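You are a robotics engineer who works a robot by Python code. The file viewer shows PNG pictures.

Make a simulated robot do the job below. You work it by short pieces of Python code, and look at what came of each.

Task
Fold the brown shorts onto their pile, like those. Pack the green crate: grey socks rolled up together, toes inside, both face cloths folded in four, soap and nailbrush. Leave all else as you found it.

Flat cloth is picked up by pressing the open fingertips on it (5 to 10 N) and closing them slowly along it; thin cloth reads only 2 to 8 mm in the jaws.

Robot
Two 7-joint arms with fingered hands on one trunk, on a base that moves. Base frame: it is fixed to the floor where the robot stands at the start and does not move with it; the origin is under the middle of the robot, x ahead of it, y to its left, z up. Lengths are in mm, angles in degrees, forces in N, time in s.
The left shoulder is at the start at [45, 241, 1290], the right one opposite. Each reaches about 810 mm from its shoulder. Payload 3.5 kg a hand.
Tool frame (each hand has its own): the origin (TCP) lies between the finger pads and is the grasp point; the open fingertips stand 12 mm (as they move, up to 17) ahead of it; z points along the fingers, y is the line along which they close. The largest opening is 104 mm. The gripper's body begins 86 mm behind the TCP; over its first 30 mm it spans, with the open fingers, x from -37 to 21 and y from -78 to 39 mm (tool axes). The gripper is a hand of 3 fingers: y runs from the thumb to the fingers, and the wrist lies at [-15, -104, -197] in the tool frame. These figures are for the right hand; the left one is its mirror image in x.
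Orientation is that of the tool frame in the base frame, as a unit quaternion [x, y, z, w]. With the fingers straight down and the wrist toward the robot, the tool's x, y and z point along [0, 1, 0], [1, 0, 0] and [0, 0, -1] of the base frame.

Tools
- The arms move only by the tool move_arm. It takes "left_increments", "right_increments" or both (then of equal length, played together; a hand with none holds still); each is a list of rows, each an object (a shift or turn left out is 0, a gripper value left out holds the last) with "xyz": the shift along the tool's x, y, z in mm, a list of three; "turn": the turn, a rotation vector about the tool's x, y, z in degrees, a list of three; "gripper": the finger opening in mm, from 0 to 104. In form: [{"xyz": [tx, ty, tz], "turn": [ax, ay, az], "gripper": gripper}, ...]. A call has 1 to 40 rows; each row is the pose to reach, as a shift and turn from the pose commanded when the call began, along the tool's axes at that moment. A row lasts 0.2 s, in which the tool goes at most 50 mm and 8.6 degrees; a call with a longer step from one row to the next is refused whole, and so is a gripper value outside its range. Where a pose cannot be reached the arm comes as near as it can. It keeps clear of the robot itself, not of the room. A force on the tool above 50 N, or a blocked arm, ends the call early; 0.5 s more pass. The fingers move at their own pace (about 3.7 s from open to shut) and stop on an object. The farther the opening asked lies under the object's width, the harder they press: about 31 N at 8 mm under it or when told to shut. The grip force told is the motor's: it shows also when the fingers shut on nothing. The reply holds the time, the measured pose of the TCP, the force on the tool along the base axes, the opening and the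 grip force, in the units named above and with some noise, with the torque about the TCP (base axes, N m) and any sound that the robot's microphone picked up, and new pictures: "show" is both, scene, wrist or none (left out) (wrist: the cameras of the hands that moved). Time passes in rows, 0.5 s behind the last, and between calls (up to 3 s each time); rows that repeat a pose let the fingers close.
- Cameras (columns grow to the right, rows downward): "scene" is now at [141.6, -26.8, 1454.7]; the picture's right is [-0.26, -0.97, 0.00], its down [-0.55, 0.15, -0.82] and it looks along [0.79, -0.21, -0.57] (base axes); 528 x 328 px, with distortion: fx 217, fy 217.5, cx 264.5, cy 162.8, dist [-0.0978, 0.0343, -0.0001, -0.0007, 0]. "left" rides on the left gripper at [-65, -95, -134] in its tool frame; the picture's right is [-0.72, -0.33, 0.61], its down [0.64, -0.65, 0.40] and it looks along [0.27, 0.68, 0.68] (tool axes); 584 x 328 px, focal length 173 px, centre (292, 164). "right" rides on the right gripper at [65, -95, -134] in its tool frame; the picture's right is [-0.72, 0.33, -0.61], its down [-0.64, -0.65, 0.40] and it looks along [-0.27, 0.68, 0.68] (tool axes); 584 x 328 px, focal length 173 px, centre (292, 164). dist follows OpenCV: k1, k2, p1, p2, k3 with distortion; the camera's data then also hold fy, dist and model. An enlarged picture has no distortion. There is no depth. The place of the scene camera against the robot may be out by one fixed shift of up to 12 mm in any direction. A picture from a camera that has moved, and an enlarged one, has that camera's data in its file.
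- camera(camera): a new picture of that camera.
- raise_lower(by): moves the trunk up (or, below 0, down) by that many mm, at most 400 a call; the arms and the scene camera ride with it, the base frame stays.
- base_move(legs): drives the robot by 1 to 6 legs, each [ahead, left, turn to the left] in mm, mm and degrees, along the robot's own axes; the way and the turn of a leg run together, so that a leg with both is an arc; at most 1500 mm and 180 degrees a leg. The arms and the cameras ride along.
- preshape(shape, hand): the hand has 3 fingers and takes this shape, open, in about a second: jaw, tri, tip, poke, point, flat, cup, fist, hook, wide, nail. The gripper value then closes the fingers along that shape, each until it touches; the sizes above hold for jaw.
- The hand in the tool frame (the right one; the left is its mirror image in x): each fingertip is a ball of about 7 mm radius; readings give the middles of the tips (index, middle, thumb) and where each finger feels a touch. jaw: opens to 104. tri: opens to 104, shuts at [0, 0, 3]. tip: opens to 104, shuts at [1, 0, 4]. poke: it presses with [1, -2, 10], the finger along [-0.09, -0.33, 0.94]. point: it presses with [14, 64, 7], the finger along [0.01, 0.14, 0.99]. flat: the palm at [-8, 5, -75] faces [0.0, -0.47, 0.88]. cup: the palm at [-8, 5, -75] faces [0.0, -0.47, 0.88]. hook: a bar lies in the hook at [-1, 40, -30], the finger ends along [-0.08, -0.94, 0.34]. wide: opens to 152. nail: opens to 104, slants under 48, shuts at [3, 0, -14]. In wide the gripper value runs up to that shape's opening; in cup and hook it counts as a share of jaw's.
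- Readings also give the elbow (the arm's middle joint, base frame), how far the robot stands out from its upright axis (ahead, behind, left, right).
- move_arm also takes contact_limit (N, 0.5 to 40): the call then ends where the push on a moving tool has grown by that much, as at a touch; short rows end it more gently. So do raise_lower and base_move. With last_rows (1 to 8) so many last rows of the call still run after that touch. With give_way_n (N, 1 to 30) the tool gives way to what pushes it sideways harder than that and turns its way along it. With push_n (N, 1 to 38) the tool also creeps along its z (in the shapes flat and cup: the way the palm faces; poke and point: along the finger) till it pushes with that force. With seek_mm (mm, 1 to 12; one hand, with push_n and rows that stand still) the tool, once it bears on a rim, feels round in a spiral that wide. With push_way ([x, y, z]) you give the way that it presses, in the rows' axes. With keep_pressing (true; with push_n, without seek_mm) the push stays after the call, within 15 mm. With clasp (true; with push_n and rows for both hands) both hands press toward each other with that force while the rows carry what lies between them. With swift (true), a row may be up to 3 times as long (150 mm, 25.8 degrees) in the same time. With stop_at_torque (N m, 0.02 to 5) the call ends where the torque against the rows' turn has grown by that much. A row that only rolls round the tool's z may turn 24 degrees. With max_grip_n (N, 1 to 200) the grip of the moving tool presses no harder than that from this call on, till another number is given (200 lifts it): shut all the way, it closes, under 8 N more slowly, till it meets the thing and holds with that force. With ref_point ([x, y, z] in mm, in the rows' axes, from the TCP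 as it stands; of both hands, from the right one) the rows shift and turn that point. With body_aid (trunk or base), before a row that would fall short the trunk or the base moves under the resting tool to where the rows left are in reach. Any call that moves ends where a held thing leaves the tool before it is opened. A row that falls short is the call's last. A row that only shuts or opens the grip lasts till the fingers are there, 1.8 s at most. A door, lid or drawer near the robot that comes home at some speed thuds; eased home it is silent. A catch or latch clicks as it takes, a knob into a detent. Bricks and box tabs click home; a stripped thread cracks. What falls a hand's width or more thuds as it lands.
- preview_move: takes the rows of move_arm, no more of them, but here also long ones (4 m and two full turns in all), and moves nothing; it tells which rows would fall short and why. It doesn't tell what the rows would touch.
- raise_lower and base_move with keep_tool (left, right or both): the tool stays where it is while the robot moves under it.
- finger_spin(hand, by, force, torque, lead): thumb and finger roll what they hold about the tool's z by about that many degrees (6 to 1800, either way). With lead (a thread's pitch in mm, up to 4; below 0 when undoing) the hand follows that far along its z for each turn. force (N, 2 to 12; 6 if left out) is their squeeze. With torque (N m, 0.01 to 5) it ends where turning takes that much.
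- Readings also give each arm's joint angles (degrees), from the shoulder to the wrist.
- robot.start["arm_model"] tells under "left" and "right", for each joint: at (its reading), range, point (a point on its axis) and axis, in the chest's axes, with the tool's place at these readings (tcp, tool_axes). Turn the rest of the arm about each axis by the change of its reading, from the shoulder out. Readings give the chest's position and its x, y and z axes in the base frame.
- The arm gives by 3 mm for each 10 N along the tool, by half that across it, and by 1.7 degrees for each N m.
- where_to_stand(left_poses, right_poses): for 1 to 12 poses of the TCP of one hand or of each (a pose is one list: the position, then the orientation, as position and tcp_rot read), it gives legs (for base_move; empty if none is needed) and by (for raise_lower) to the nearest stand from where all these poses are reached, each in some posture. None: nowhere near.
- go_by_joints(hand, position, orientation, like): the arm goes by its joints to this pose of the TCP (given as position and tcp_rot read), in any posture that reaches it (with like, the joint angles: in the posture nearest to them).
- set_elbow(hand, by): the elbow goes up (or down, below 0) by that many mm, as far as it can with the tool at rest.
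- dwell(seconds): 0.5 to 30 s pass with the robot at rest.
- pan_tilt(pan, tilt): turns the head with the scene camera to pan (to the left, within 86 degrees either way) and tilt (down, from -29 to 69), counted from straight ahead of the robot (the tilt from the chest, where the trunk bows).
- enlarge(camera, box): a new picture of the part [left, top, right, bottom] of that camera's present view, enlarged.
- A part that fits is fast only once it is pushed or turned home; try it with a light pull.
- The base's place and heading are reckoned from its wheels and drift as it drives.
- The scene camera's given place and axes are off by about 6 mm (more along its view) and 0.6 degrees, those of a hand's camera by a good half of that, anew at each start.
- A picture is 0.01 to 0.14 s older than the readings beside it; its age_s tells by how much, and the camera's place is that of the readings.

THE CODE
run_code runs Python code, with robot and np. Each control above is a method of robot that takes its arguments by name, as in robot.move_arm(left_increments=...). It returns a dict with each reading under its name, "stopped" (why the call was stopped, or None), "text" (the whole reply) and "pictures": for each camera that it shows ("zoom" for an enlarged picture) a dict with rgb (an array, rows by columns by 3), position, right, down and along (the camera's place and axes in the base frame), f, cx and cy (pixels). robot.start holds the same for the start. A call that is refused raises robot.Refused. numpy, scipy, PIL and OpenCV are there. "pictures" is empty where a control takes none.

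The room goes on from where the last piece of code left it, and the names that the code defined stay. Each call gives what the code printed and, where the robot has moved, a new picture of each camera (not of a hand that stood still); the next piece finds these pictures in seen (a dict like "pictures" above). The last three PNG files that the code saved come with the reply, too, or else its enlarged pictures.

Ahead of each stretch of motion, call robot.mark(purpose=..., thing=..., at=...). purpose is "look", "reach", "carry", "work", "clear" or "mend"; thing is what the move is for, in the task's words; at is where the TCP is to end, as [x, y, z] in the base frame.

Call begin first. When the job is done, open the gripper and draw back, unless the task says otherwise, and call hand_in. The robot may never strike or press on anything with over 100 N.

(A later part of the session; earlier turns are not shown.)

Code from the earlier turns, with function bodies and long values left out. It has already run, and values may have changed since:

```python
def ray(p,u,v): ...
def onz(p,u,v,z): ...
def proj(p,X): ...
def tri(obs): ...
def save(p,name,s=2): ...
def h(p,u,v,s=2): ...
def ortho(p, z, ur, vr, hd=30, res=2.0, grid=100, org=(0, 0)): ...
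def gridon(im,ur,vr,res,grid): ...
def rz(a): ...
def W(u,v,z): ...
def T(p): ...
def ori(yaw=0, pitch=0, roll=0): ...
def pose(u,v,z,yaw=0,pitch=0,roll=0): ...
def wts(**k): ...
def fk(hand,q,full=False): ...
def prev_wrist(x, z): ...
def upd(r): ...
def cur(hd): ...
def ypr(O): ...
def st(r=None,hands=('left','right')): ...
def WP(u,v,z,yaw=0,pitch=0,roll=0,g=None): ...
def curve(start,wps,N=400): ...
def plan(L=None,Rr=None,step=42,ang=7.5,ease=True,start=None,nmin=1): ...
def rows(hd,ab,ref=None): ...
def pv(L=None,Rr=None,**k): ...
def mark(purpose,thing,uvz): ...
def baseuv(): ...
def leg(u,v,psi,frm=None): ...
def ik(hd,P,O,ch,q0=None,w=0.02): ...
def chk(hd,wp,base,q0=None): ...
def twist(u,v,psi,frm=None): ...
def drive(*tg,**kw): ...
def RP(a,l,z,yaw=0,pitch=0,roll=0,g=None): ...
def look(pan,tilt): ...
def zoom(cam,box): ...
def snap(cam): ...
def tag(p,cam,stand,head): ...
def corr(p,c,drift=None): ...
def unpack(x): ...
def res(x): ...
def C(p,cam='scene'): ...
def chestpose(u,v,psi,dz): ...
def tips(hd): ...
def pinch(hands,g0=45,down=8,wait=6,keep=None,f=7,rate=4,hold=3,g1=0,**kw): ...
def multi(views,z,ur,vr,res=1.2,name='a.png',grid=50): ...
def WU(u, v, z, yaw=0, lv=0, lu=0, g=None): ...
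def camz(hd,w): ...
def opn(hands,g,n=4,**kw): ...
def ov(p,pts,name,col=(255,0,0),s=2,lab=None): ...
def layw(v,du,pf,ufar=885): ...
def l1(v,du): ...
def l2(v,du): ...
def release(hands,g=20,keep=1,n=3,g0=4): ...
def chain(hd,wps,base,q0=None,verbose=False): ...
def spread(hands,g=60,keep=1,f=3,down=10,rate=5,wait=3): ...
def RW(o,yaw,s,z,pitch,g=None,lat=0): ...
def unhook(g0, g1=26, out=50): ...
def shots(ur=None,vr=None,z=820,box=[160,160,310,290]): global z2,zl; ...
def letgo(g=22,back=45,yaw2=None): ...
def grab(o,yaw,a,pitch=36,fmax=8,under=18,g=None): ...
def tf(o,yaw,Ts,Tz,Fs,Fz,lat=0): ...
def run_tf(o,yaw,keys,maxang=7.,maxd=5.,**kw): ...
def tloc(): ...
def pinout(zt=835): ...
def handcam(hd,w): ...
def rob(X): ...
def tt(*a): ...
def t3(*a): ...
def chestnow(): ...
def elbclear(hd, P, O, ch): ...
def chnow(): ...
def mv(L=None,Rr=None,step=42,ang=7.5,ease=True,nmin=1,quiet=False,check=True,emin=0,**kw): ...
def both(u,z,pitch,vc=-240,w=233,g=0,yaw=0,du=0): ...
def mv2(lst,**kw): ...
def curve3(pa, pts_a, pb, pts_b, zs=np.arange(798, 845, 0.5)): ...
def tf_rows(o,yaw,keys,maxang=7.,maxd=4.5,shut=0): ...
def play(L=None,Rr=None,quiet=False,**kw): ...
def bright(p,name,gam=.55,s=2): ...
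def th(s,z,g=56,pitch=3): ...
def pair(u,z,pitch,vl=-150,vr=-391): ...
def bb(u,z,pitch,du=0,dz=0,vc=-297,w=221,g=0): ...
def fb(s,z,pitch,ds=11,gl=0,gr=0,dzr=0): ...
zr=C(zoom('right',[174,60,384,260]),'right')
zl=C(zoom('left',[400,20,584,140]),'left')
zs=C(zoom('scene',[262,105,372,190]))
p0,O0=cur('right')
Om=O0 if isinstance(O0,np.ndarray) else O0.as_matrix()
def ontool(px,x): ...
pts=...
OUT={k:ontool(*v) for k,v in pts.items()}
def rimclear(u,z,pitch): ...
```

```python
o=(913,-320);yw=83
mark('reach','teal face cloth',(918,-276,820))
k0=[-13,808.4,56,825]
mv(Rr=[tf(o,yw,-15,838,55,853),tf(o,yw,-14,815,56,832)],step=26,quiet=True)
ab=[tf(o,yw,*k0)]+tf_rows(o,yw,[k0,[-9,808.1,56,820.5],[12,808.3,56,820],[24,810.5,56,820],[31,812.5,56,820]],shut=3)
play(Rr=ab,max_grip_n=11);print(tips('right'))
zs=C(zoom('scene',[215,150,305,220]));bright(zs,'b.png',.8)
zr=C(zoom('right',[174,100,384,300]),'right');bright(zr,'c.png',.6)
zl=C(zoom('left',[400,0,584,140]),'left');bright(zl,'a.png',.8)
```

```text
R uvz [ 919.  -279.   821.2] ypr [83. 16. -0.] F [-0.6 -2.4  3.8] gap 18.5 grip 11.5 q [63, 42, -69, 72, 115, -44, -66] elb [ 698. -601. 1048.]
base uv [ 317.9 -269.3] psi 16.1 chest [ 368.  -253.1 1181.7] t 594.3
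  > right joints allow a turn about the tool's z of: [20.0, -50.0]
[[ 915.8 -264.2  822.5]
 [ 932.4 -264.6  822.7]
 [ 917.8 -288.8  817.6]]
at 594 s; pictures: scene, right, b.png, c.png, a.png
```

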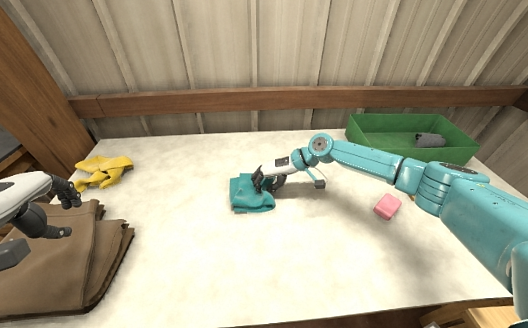

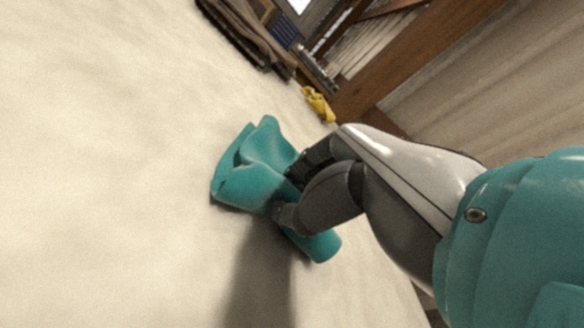

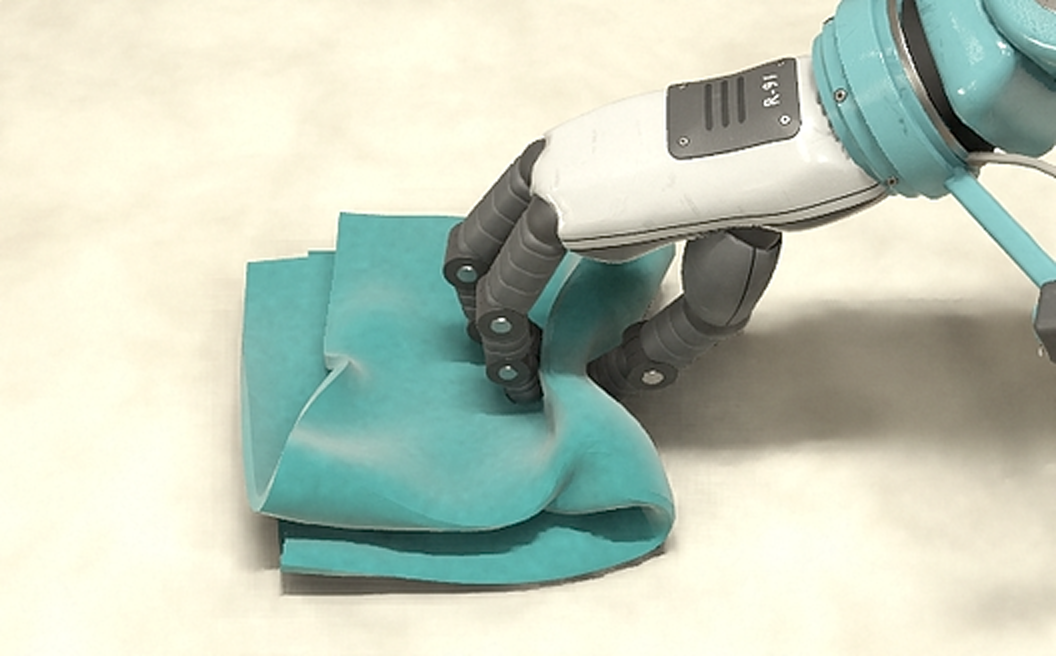

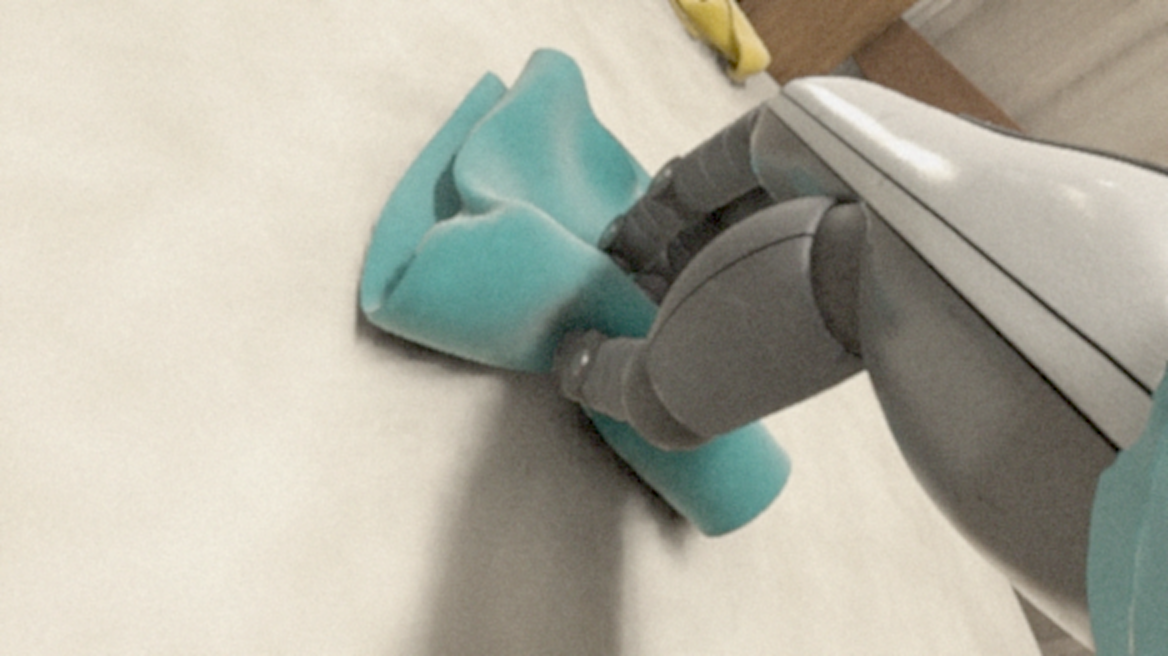

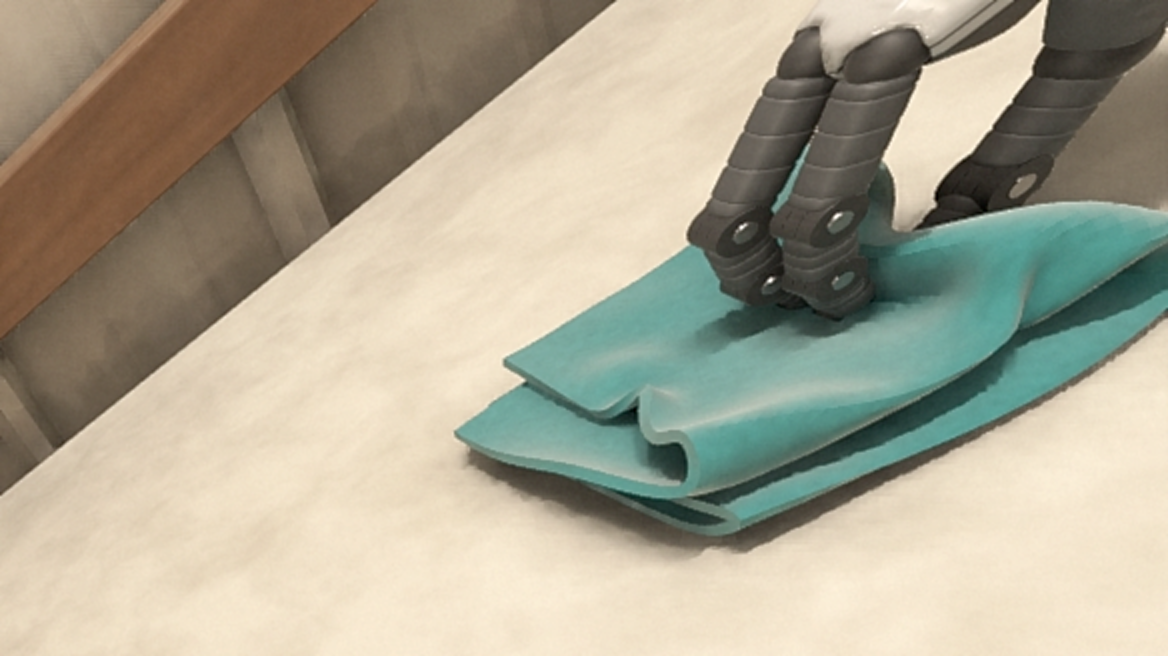

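```python
mark('carry','teal face cloth',(1098,-745,822))
r=mv(Rr=[RW(o,yw,44,850,24,0),RW(o,yw,50,905,36,0),WP(915,-290,960,72,40,0,0)],step=22,ang=6)
zs=C(zoom('scene',[205,105,335,215]));bright(zs,'b.png',.8)
zr=C(zoom('right',[124,100,384,328]),'right');bright(zr,'c.png',.6)
zl=C(zoom('left',[360,0,584,140]),'left');bright(zl,'a.png',.8)
```

```text
R uvz [ 914.2 -290.   959.2] ypr [72. 40. -0.] F [-0.8 -3.1  0. ] gap 17.2 grip 11.0 q [53, 58, -53, 95, 133, -28, -69] elb [ 654. -674. 1061.]
base uv [ 317.9 -269.3] psi 16.1 chest [ 368.2 -253.  1181.9] t 596.4
  > right joints allow a turn about the tool's z of: [20.0, -140.0]
at 598 s; pictures: scene, right, b.png, c.png, a.png
```

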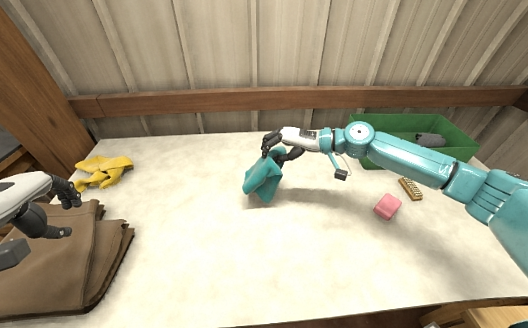

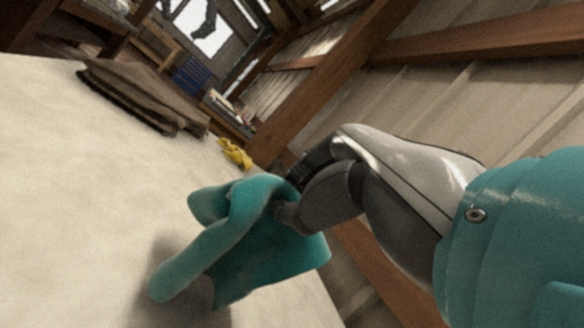

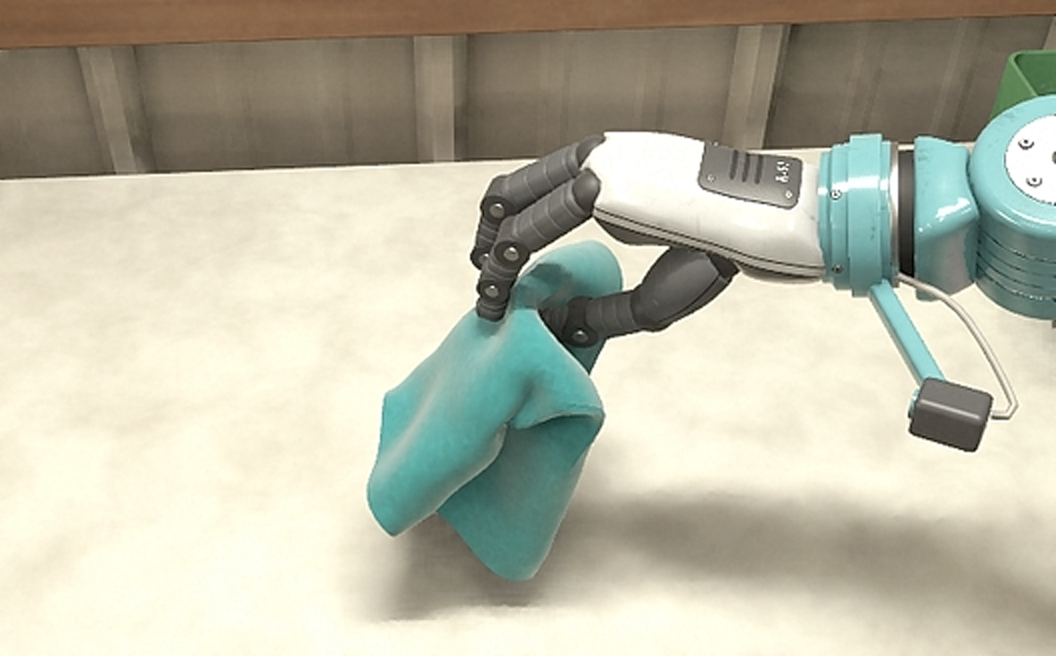

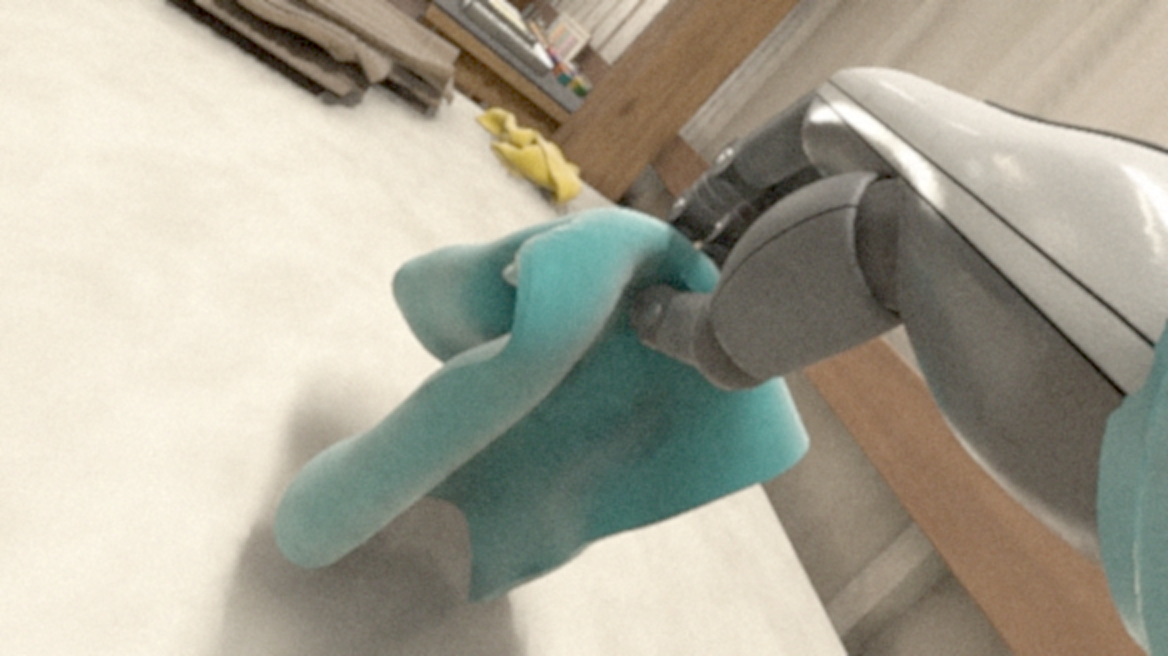

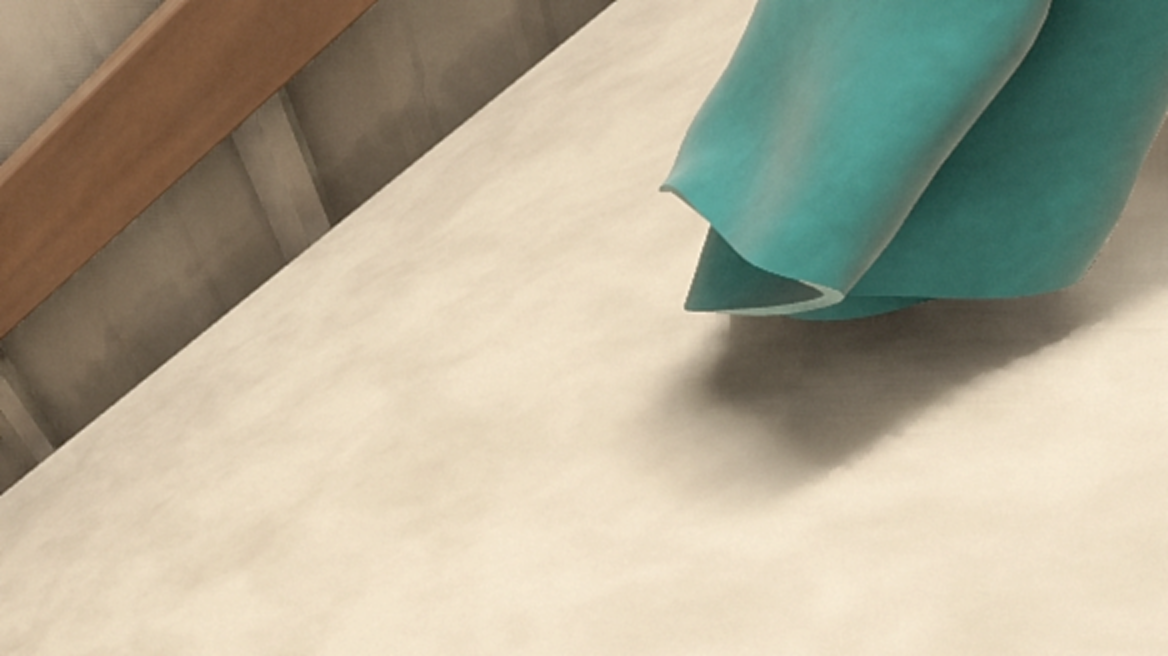

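```python
p0,O0=cur('right');P0=T(p0);ya=np.radians(72)
def rel(X):
    d=X[0]-P0;return np.array([d[0]*np.cos(ya)+d[1]*np.sin(ya),-d[0]*np.sin(ya)+d[1]*np.cos(ya),d[2]]).round(),X[1]
print('bottom near',rel(t3(h(zs,520,578),h(zr,300,560),h(zl,1075,288))))
print('top near',rel(t3(h(zs,392,535),h(zr,395,285),h(zl,845,296))))
print('fold near',rel(t3(h(zs,602,415),h(zr,518,250))))
print('fold far',rel(t3(h(zs,605,248),h(zr,805,445))))
print('outer far',rel(t3(h(zs,386,393),h(zl,662,188))))
print('bottom far?',rel(t3(h(zr,472,602),h(zl,820,320))),rel(t3(h(zr,472,602),h(zl,685,310))))
```

```text
bottom near (array([ -12.,   35., -150.]), [2.2, 3.1, 1.1])
top near (array([ 45.,  70., -88.]), [5.0, 2.3, 3.2])
fold near (array([-49.,  53.,  -4.]), [2.0, 2.0])
fold far (array([-31., -58.,  -5.]), [0.3, 0.3])
outer far (array([ 64.,   7., -62.]), [2.8, 2.8])
bottom far? (array([  18.,  -38., -174.]), [5.3, 5.3]) (array([  39.,  -58., -175.]), [14.4, 14.4])
at 598 s; pictures: none, as the robot has not moved
```

```python
mark('carry','teal face cloth',(1098,-745,822))
r=mv(Rr=[WP(915,-325,1020,60,41,0,0),WP(960,-480,1080,25,42,0,0),WP(1065,-685,1090,-13,42,0,0)],step=36,ang=7,quiet=True)
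r=drive((309,-459,26))
ps=look(-46,38)
zs=C(zoom('scene',[180,80,380,240]));bright(zs,'b.png',.8)
zr=C(zoom('right',[84,80,384,328]),'right');bright(zr,'c.png',.6)
```

```text
L uvz [ 629.6  -55.2 1030.5] ypr [19. 14.  0.] F [ 0.1  0.2 -0.9] gap 35.4 grip 0.0 q [78, 67, -62, 142, 45, -80, 66] elb [ 279.   91. 1139.]
R uvz [1114.3 -745.6 1089.2] ypr [-3. 42.  0.] F [-4.3  3.  -2.5] gap 13.5 grip 10.9 q [54, 82, -42, 94, 16, -41, 70] elb [ 661. -884. 1149.]
base uv [ 308.2 -457.2] psi 25.7 chest [ 356.  -435.9 1180.9] t 603.4
at 605 s; pictures: scene, right, left, b.png, c.png
```

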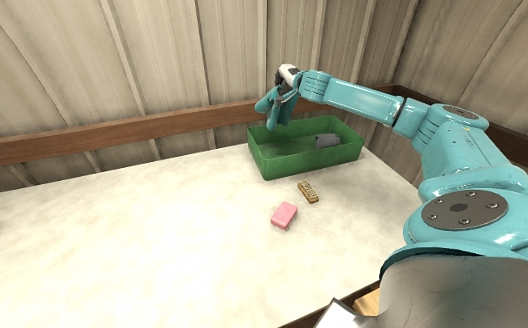

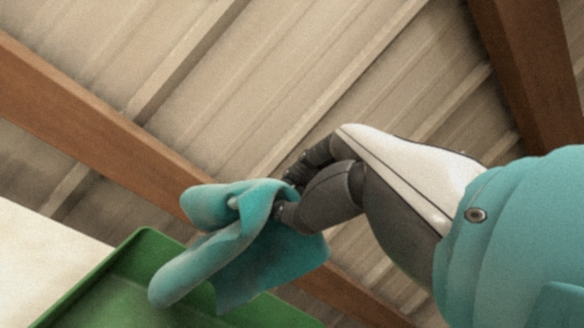

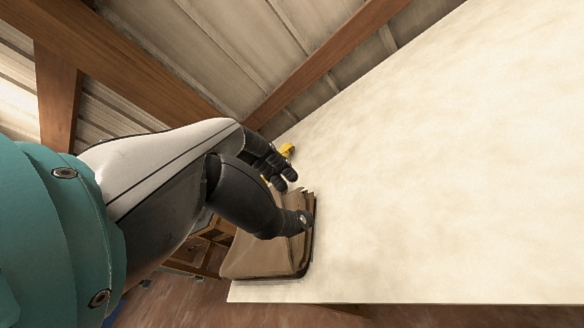

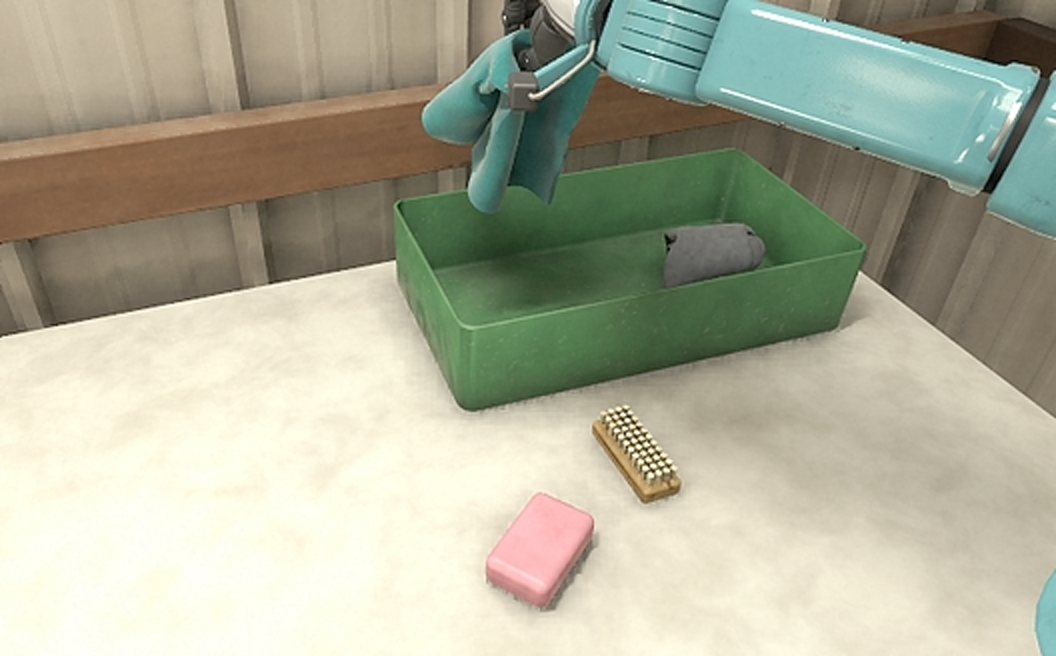

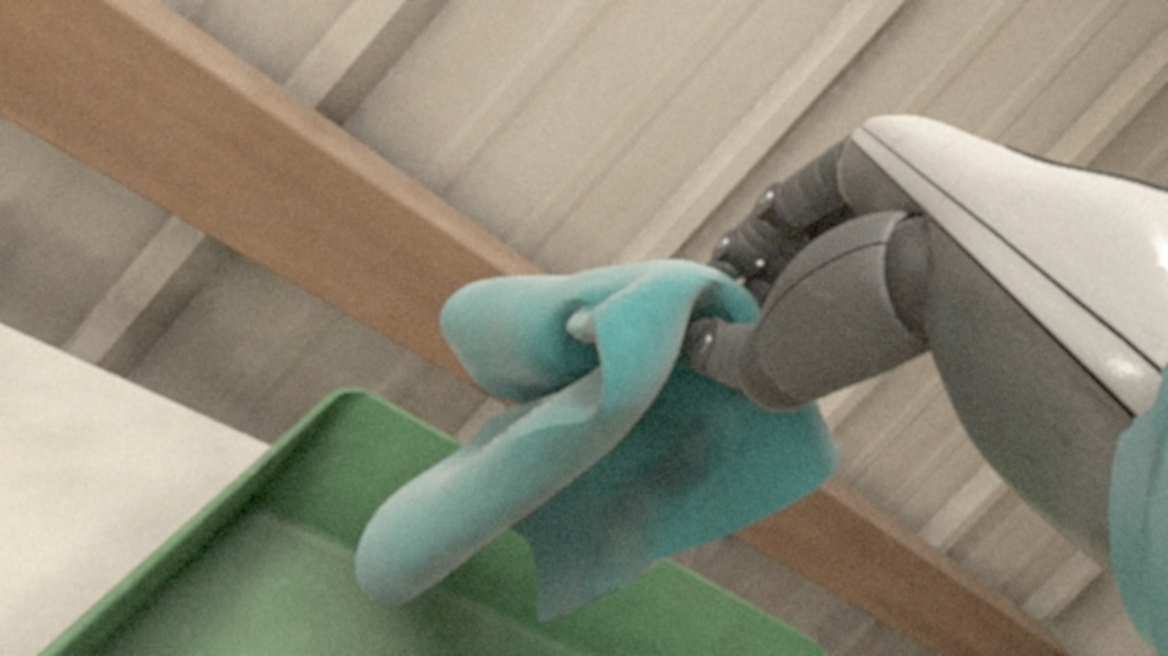

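```python
for nm,px in [('FL',(395,202)),('NL',(468,328)),('NR',(866,247)),('FR',(738,148))]: print(nm,T(onz(*h(zs,*px),898)))
print('NL foot',T(onz(*h(zs,468,409),800)))
print('FL',t3(h(zs,398,200),h(zr,345,388)))
p0,O0=cur('right');P0=T(p0);ya=np.radians(-3)
print('bottom left',rel(t3(h(zs,486,212),h(zr,380,600))))
print('bottom right',rel(t3(h(zs,551,204),h(zr,541,620))))
print('bottom mid',rel(t3(h(zs,515,185),h(zr,520,530))))
print('top left',rel(t3(h(zs,422,120),h(zr,441,315))))
print('top left low',rel(t3(h(zs,455,143),h(zr,505,400))))
```

```text
FL [1224.9 -664.1  898. ]
NL [ 997.2 -659.   898. ]
NR [  984.9 -1066.1   898. ]
FR [ 1210.3 -1075.7   898. ]
NL foot [1001.6 -661.6  800. ]
FL (array([1205.1, -660.5,  912.8]), [1.8, 1.8])
bottom left (array([ -16.,   28., -146.]), [1.4, 1.4])
bottom right (array([  22.,  -50., -172.]), [1.9, 1.9])
bottom mid (array([  40.,  -18., -154.]), [1.5, 1.5])
top left (array([ 21.,  76., -69.]), [3.3, 3.3])
top left low (array([  68.,   30., -118.]), [3.8, 3.8])
at 605 s; pictures: none, as the robot has not moved
```

```python
r=mv(Rr=[WP(1145,-752,1020,-4,36,0,0),WP(1180,-754,985,-4,32,0,0),WP(1204,-755,974,-4,32,0,0),WP(1195,-755,958,-4,33,0,0),WP(1155,-754,945,-4,34,0,0),WP(1118,-753,920,-4,33,0,0),WP(1102,-752,893,-4,30,0,0)],step=20,ang=5)
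zs=C(zoom('scene',[235,100,335,180]));bright(zs,'b.png',.7)
zr=C(zoom('right',[84,80,384,328]),'right');bright(zr,'c.png',.6)
```

```text
R uvz [1102.2 -752.3  893. ] ypr [-4. 30.  0.] F [-3.3  2.3 -0.6] gap 13.0 grip 11.0 q [35, 70, -38, 81, 6, -34, 78] elb [ 664. -862. 1081.]
base uv [ 308.2 -457.7] psi 25.8 chest [ 356.1 -435.7 1180.4] t 608.8
  > right joints allow a turn about the tool's z of: [120.0, -20.0]
at 609 s; pictures: scene, right, b.png, c.png
```

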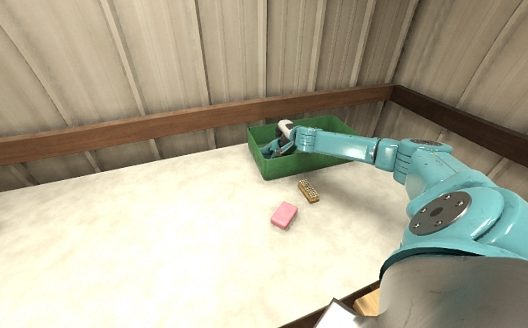

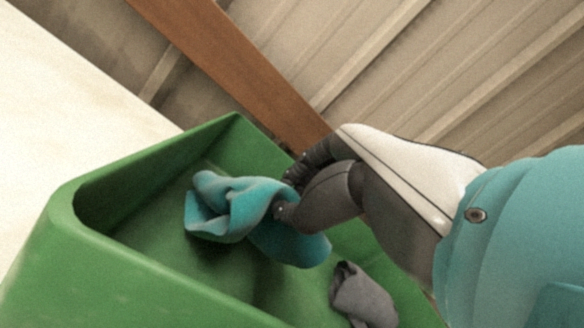

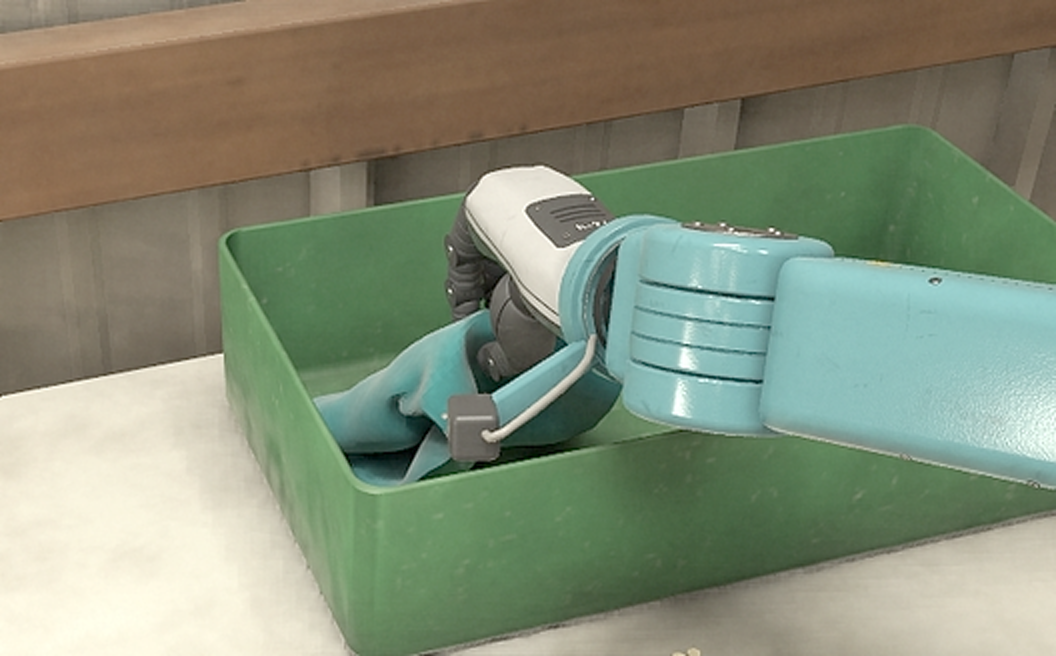

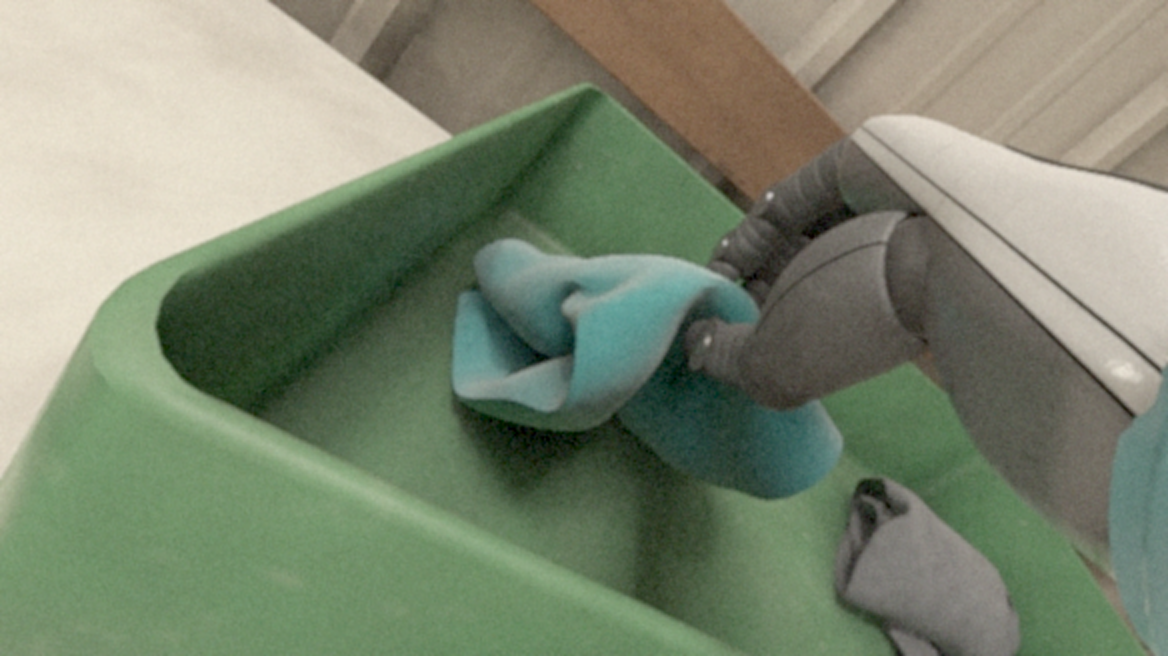

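```python
zr2=C(zoom('right',[170,150,330,280]),'right');bright(zr2,'c.png',.55)
zs2=C(zoom('scene',[256,133,304,165]));bright(zs2,'b.png',.6)
for nm,px in [('bottom left end',(460,295)),('bottom left knee',(455,390)),('floor FL',(508,212)),('floor left',(255,412))]: print(nm,T(onz(*h(zr,*px),808)))
```

```text
bottom left end [1138.5 -677.9  808. ]
bottom left knee [1095.2 -698.1  808. ]
floor FL [1217.6 -668.2  808. ]
floor left [1060.3 -657.6  808. ]
at 609 s; pictures: c.png, b.png
```

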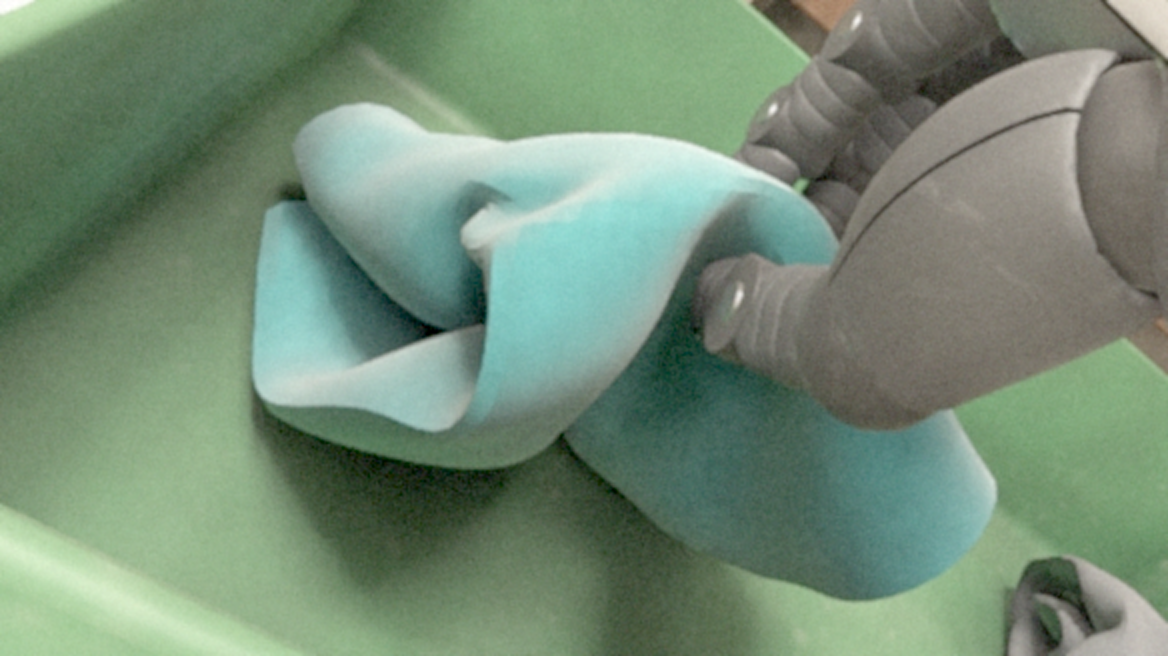

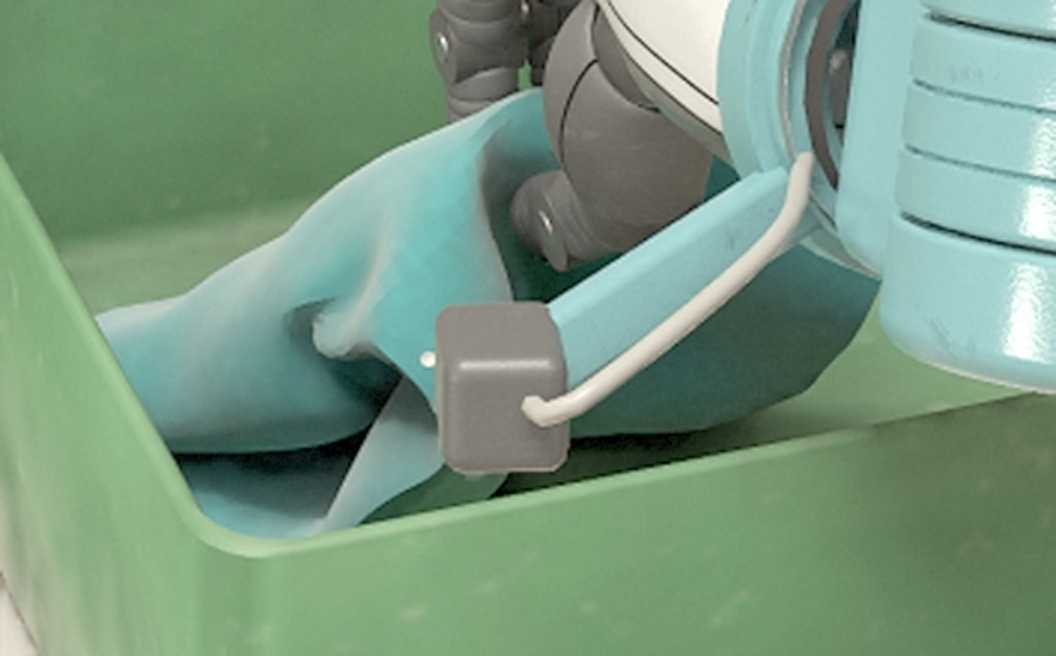

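```python
r=mv(Rr=[WP(1100,-754,872,-5,30,0,0),WP(1099,-755,853,-5,27,0,0)],step=12,ang=5)
zr=C(zoom('right',[134,120,364,300]),'right');bright(zr,'c.png',.55)
zs2=C(zoom('scene',[250,128,310,168]));bright(zs2,'b.png',.6)
```

```text
R uvz [1098.4 -755.1  853.1] ypr [-5. 27. -0.] F [-2.8  1.7  0.5] gap 13.0 grip 10.5 q [34, 67, -40, 76, 6, -32, 77] elb [ 666. -852. 1064.]
base uv [ 308.2 -457.7] psi 25.8 chest [ 356.  -435.6 1180.4] t 610.2
  > right joints allow a turn about the tool's z of: [110.0, -20.0]
at 610 s; pictures: scene, right, c.png, b.png
```

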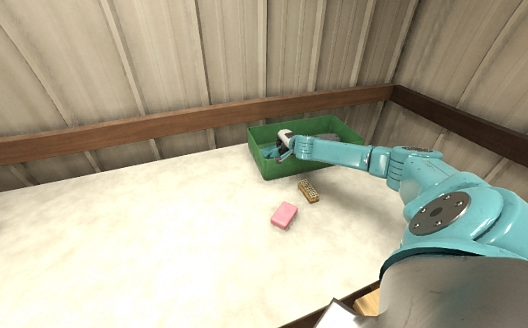

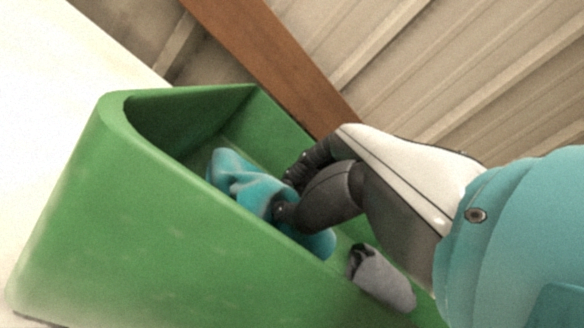

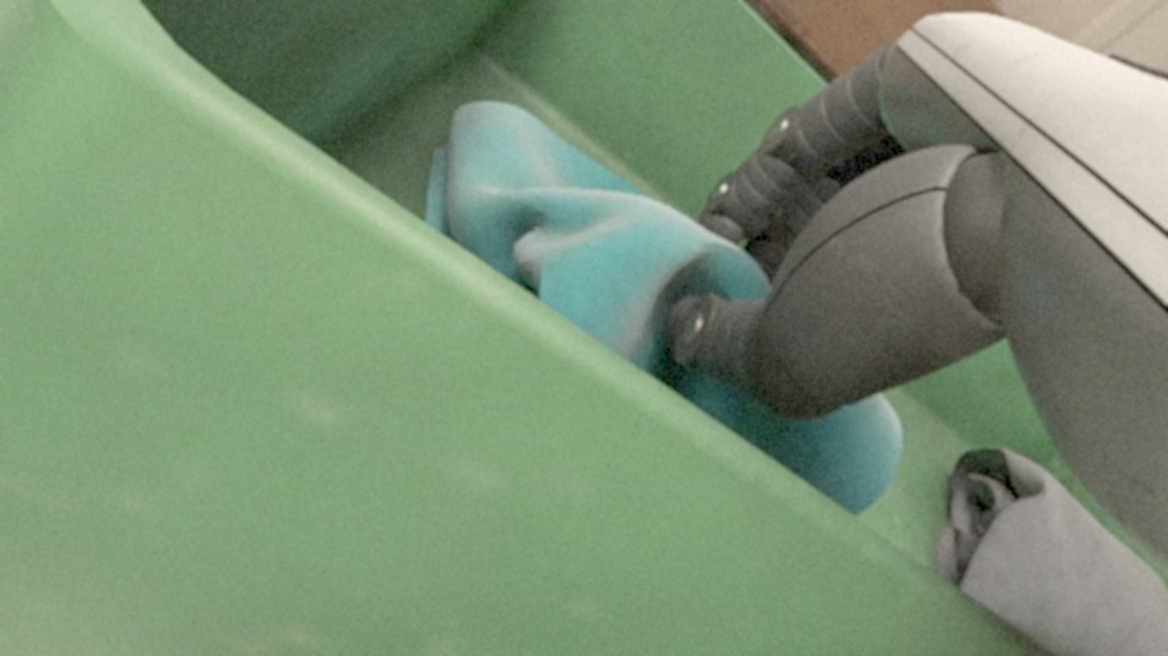

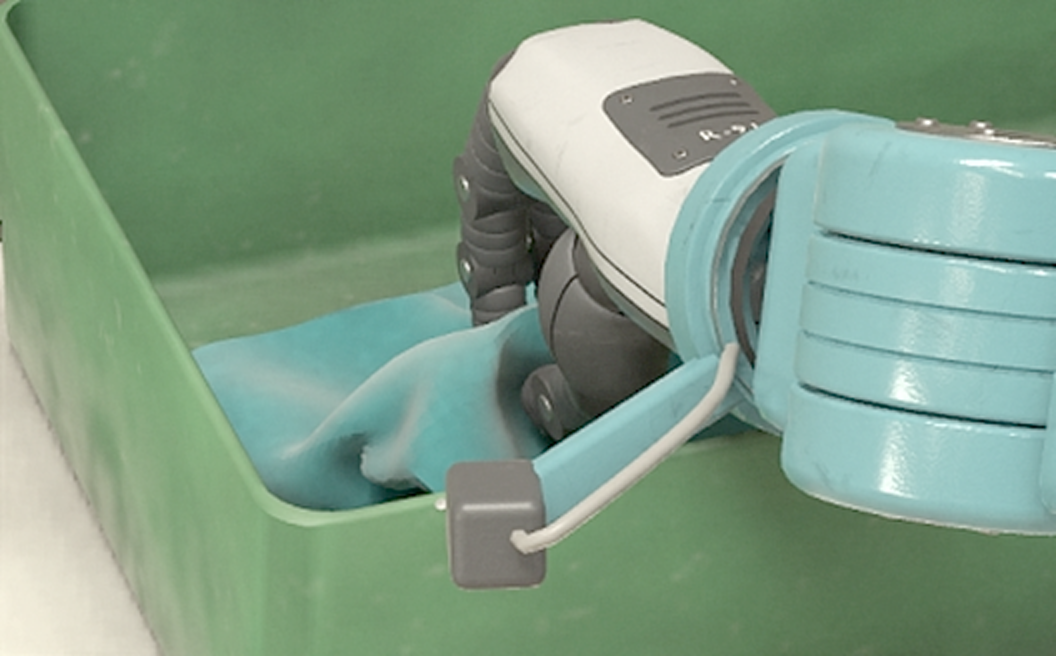

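```python
print('bottom left end',T(onz(*h(zr,434,150),809)))
print('top left end',t3(h(zr,470,103),h(zs2,197,350)),T(onz(*h(zr,456,110),825)))
print('top edge',[T(onz(*h(zs2,*px),818)) for px in [(280,328),(360,302),(420,292),(460,283)]])
print('fold right',T(onz(*h(zr,900,440),835)))
print('wrinkle',t3(h(zr,518,255),h(zs2,365,462)))
```

```text
bottom left end [1141.6 -677.3  809. ]
top left end (array([1121.1, -679.1,  847.5]), [6.0, 6.0]) [1141.6 -674.7  825. ]
top edge [array([1172.4, -721.3,  818. ]), array([1176.5, -745.3,  818. ]), array([1175.5, -761.9,  818. ]), array([1175.8, -773.5,  818. ])]
fold right [1122.  -870.3  835. ]
wrinkle (array([1069.6, -703.6,  849.3]), [1.1, 1.1])
at 610 s; pictures: none, as the robot has not moved
```

```python
o=(1092,-756);yw=-6
ab=[WP(1097,-755.5,845,-5,24,0,0),WP(1094,-756,836,-6,19,0,0),WP(1092,-756,828,-6,14,0,0)]
ab+=tf_rows(o,yw,[[-11,822,13,828],[-28,821,13,827],[-47,821,13,827]]);ab+=[ab[-1]]
mark('carry','teal face cloth',(1092,-756,828))
play(Rr=ab);print(tips('right'))
zs2=C(zoom('scene',[250,128,310,168]));bright(zs2,'a.png',.6)
mark('clear','teal face cloth',(1075,-775,985))
mv(Rr=[WP(1076,-754,860,-6,6,0,48),WP(1082,-760,925,-6,4,0,48),WP(1075,-790,985,-4,2,0,48)],step=30)
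zr=C(zoom('right',[134,120,384,328]),'right');bright(zr,'c.png',.55)
zs=C(zoom('scene',[250,128,320,175]));bright(zs,'b.png',.6)
```

```text
R uvz [1076.2 -753.4  830.3] ypr [-6.  6.  0.] F [ 0.3 -0.3  4.5] gap 47.3 grip 0.0 q [50, 66, -50, 68, 47, -42, 44] elb [ 692. -836. 1082.]
base uv [ 308.2 -457.7] psi 25.8 chest [ 355.7 -435.6 1180.4] t 613.5
  > right joints allow a turn about the tool's z of: [80.0, -10.0]
[[1107.3 -751.4  829.1]
 [1106.5 -768.   829.3]
 [1045.9 -750.2  823.9]]
R uvz [1073.9 -790.2  982.8] ypr [-4.  2. -0.] F [-0.4  0.7  0.2] gap 47.1 grip 0.0 q [66, 73, -46, 70, 62, -63, 24] elb [ 691. -856. 1138.]
base uv [ 308.2 -457.7] psi 25.8 chest [ 355.9 -435.7 1181. ] t 615.5
  > right joints allow a turn about the tool's z of: [80.0, -50.0]
at 616 s; pictures: scene, right, a.png, c.png, b.png
```

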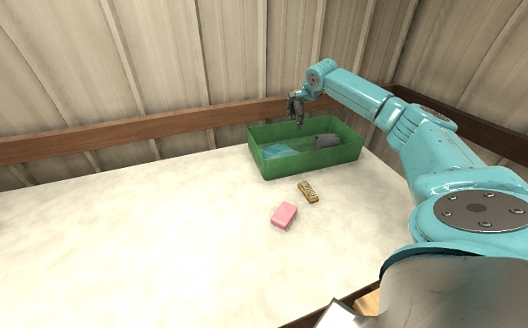

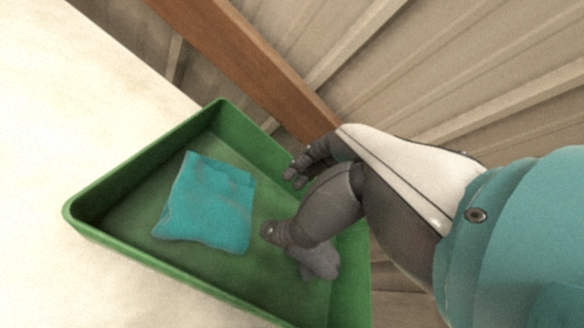

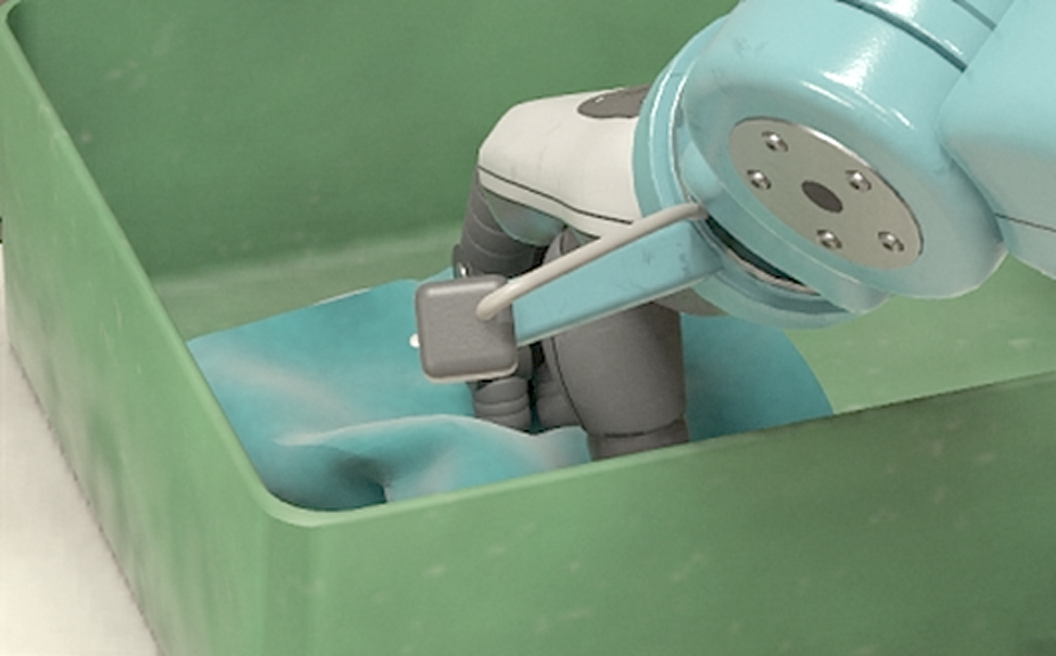

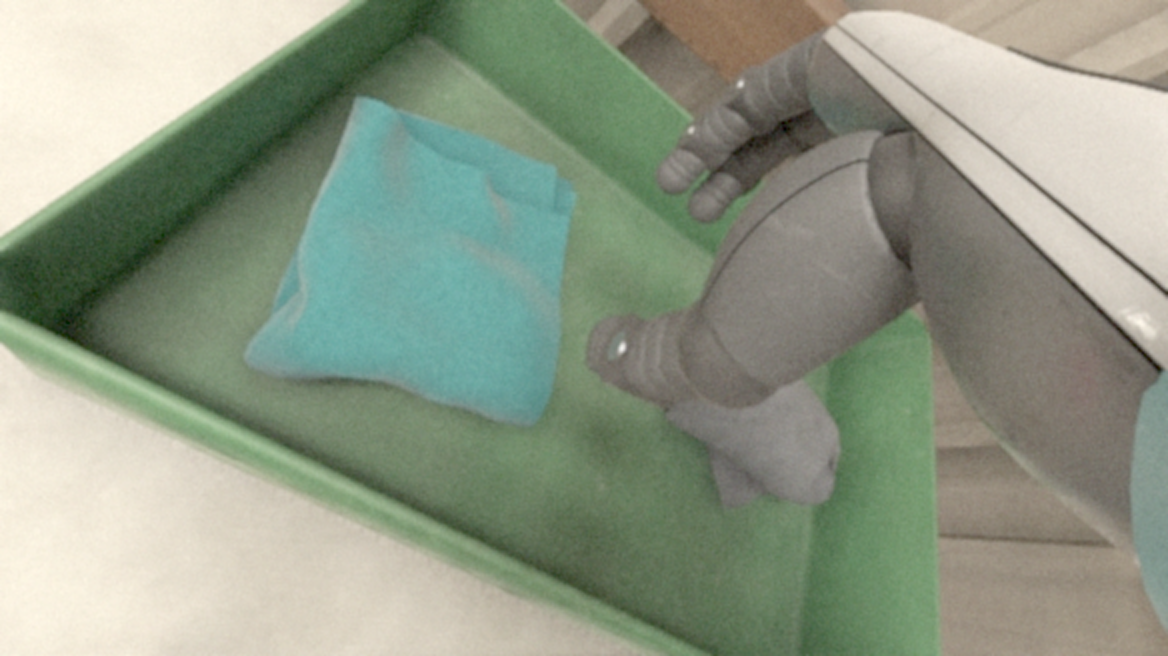

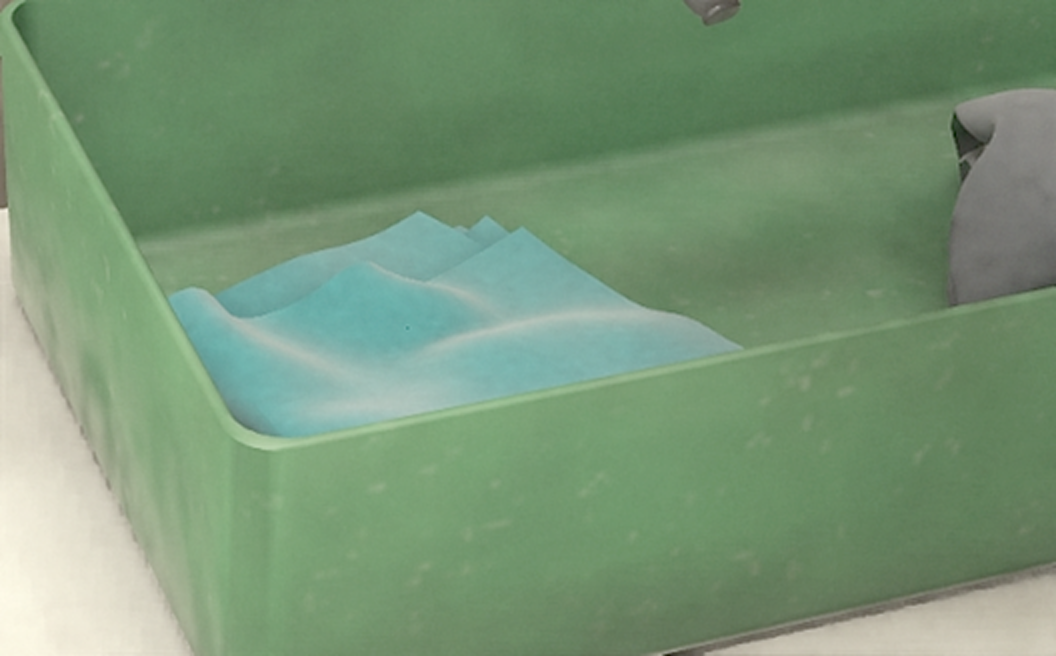

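```python
zr2=C(zoom('right',[140,140,270,262]),'right');bright(zr2,'c.png',.7)
multi([zr2],820,(990,1230),(-880,-640),res=.36,name='a.png',grid=20)
zr3=C(zoom('right',[270,220,370,300]),'right');bright(zr3,'b.png',.6)
print('outer',t3(h(zs,521,227),h(zr,570,214)),'inner',t3(h(zs,419,212),h(zr,554,166)),'bottom',t3(h(zs,487,215),h(zr,576,196)))
```

```text
outer (array([1163.2, -805.5,  824.8]), [3.3, 3.3]) inner (array([1187.6, -781.9,  821.3]), [3.4, 3.4]) bottom (array([1182.2, -804.3,  817.7]), [2.1, 2.1])
at 616 s; pictures: c.png, a.png, b.png
```

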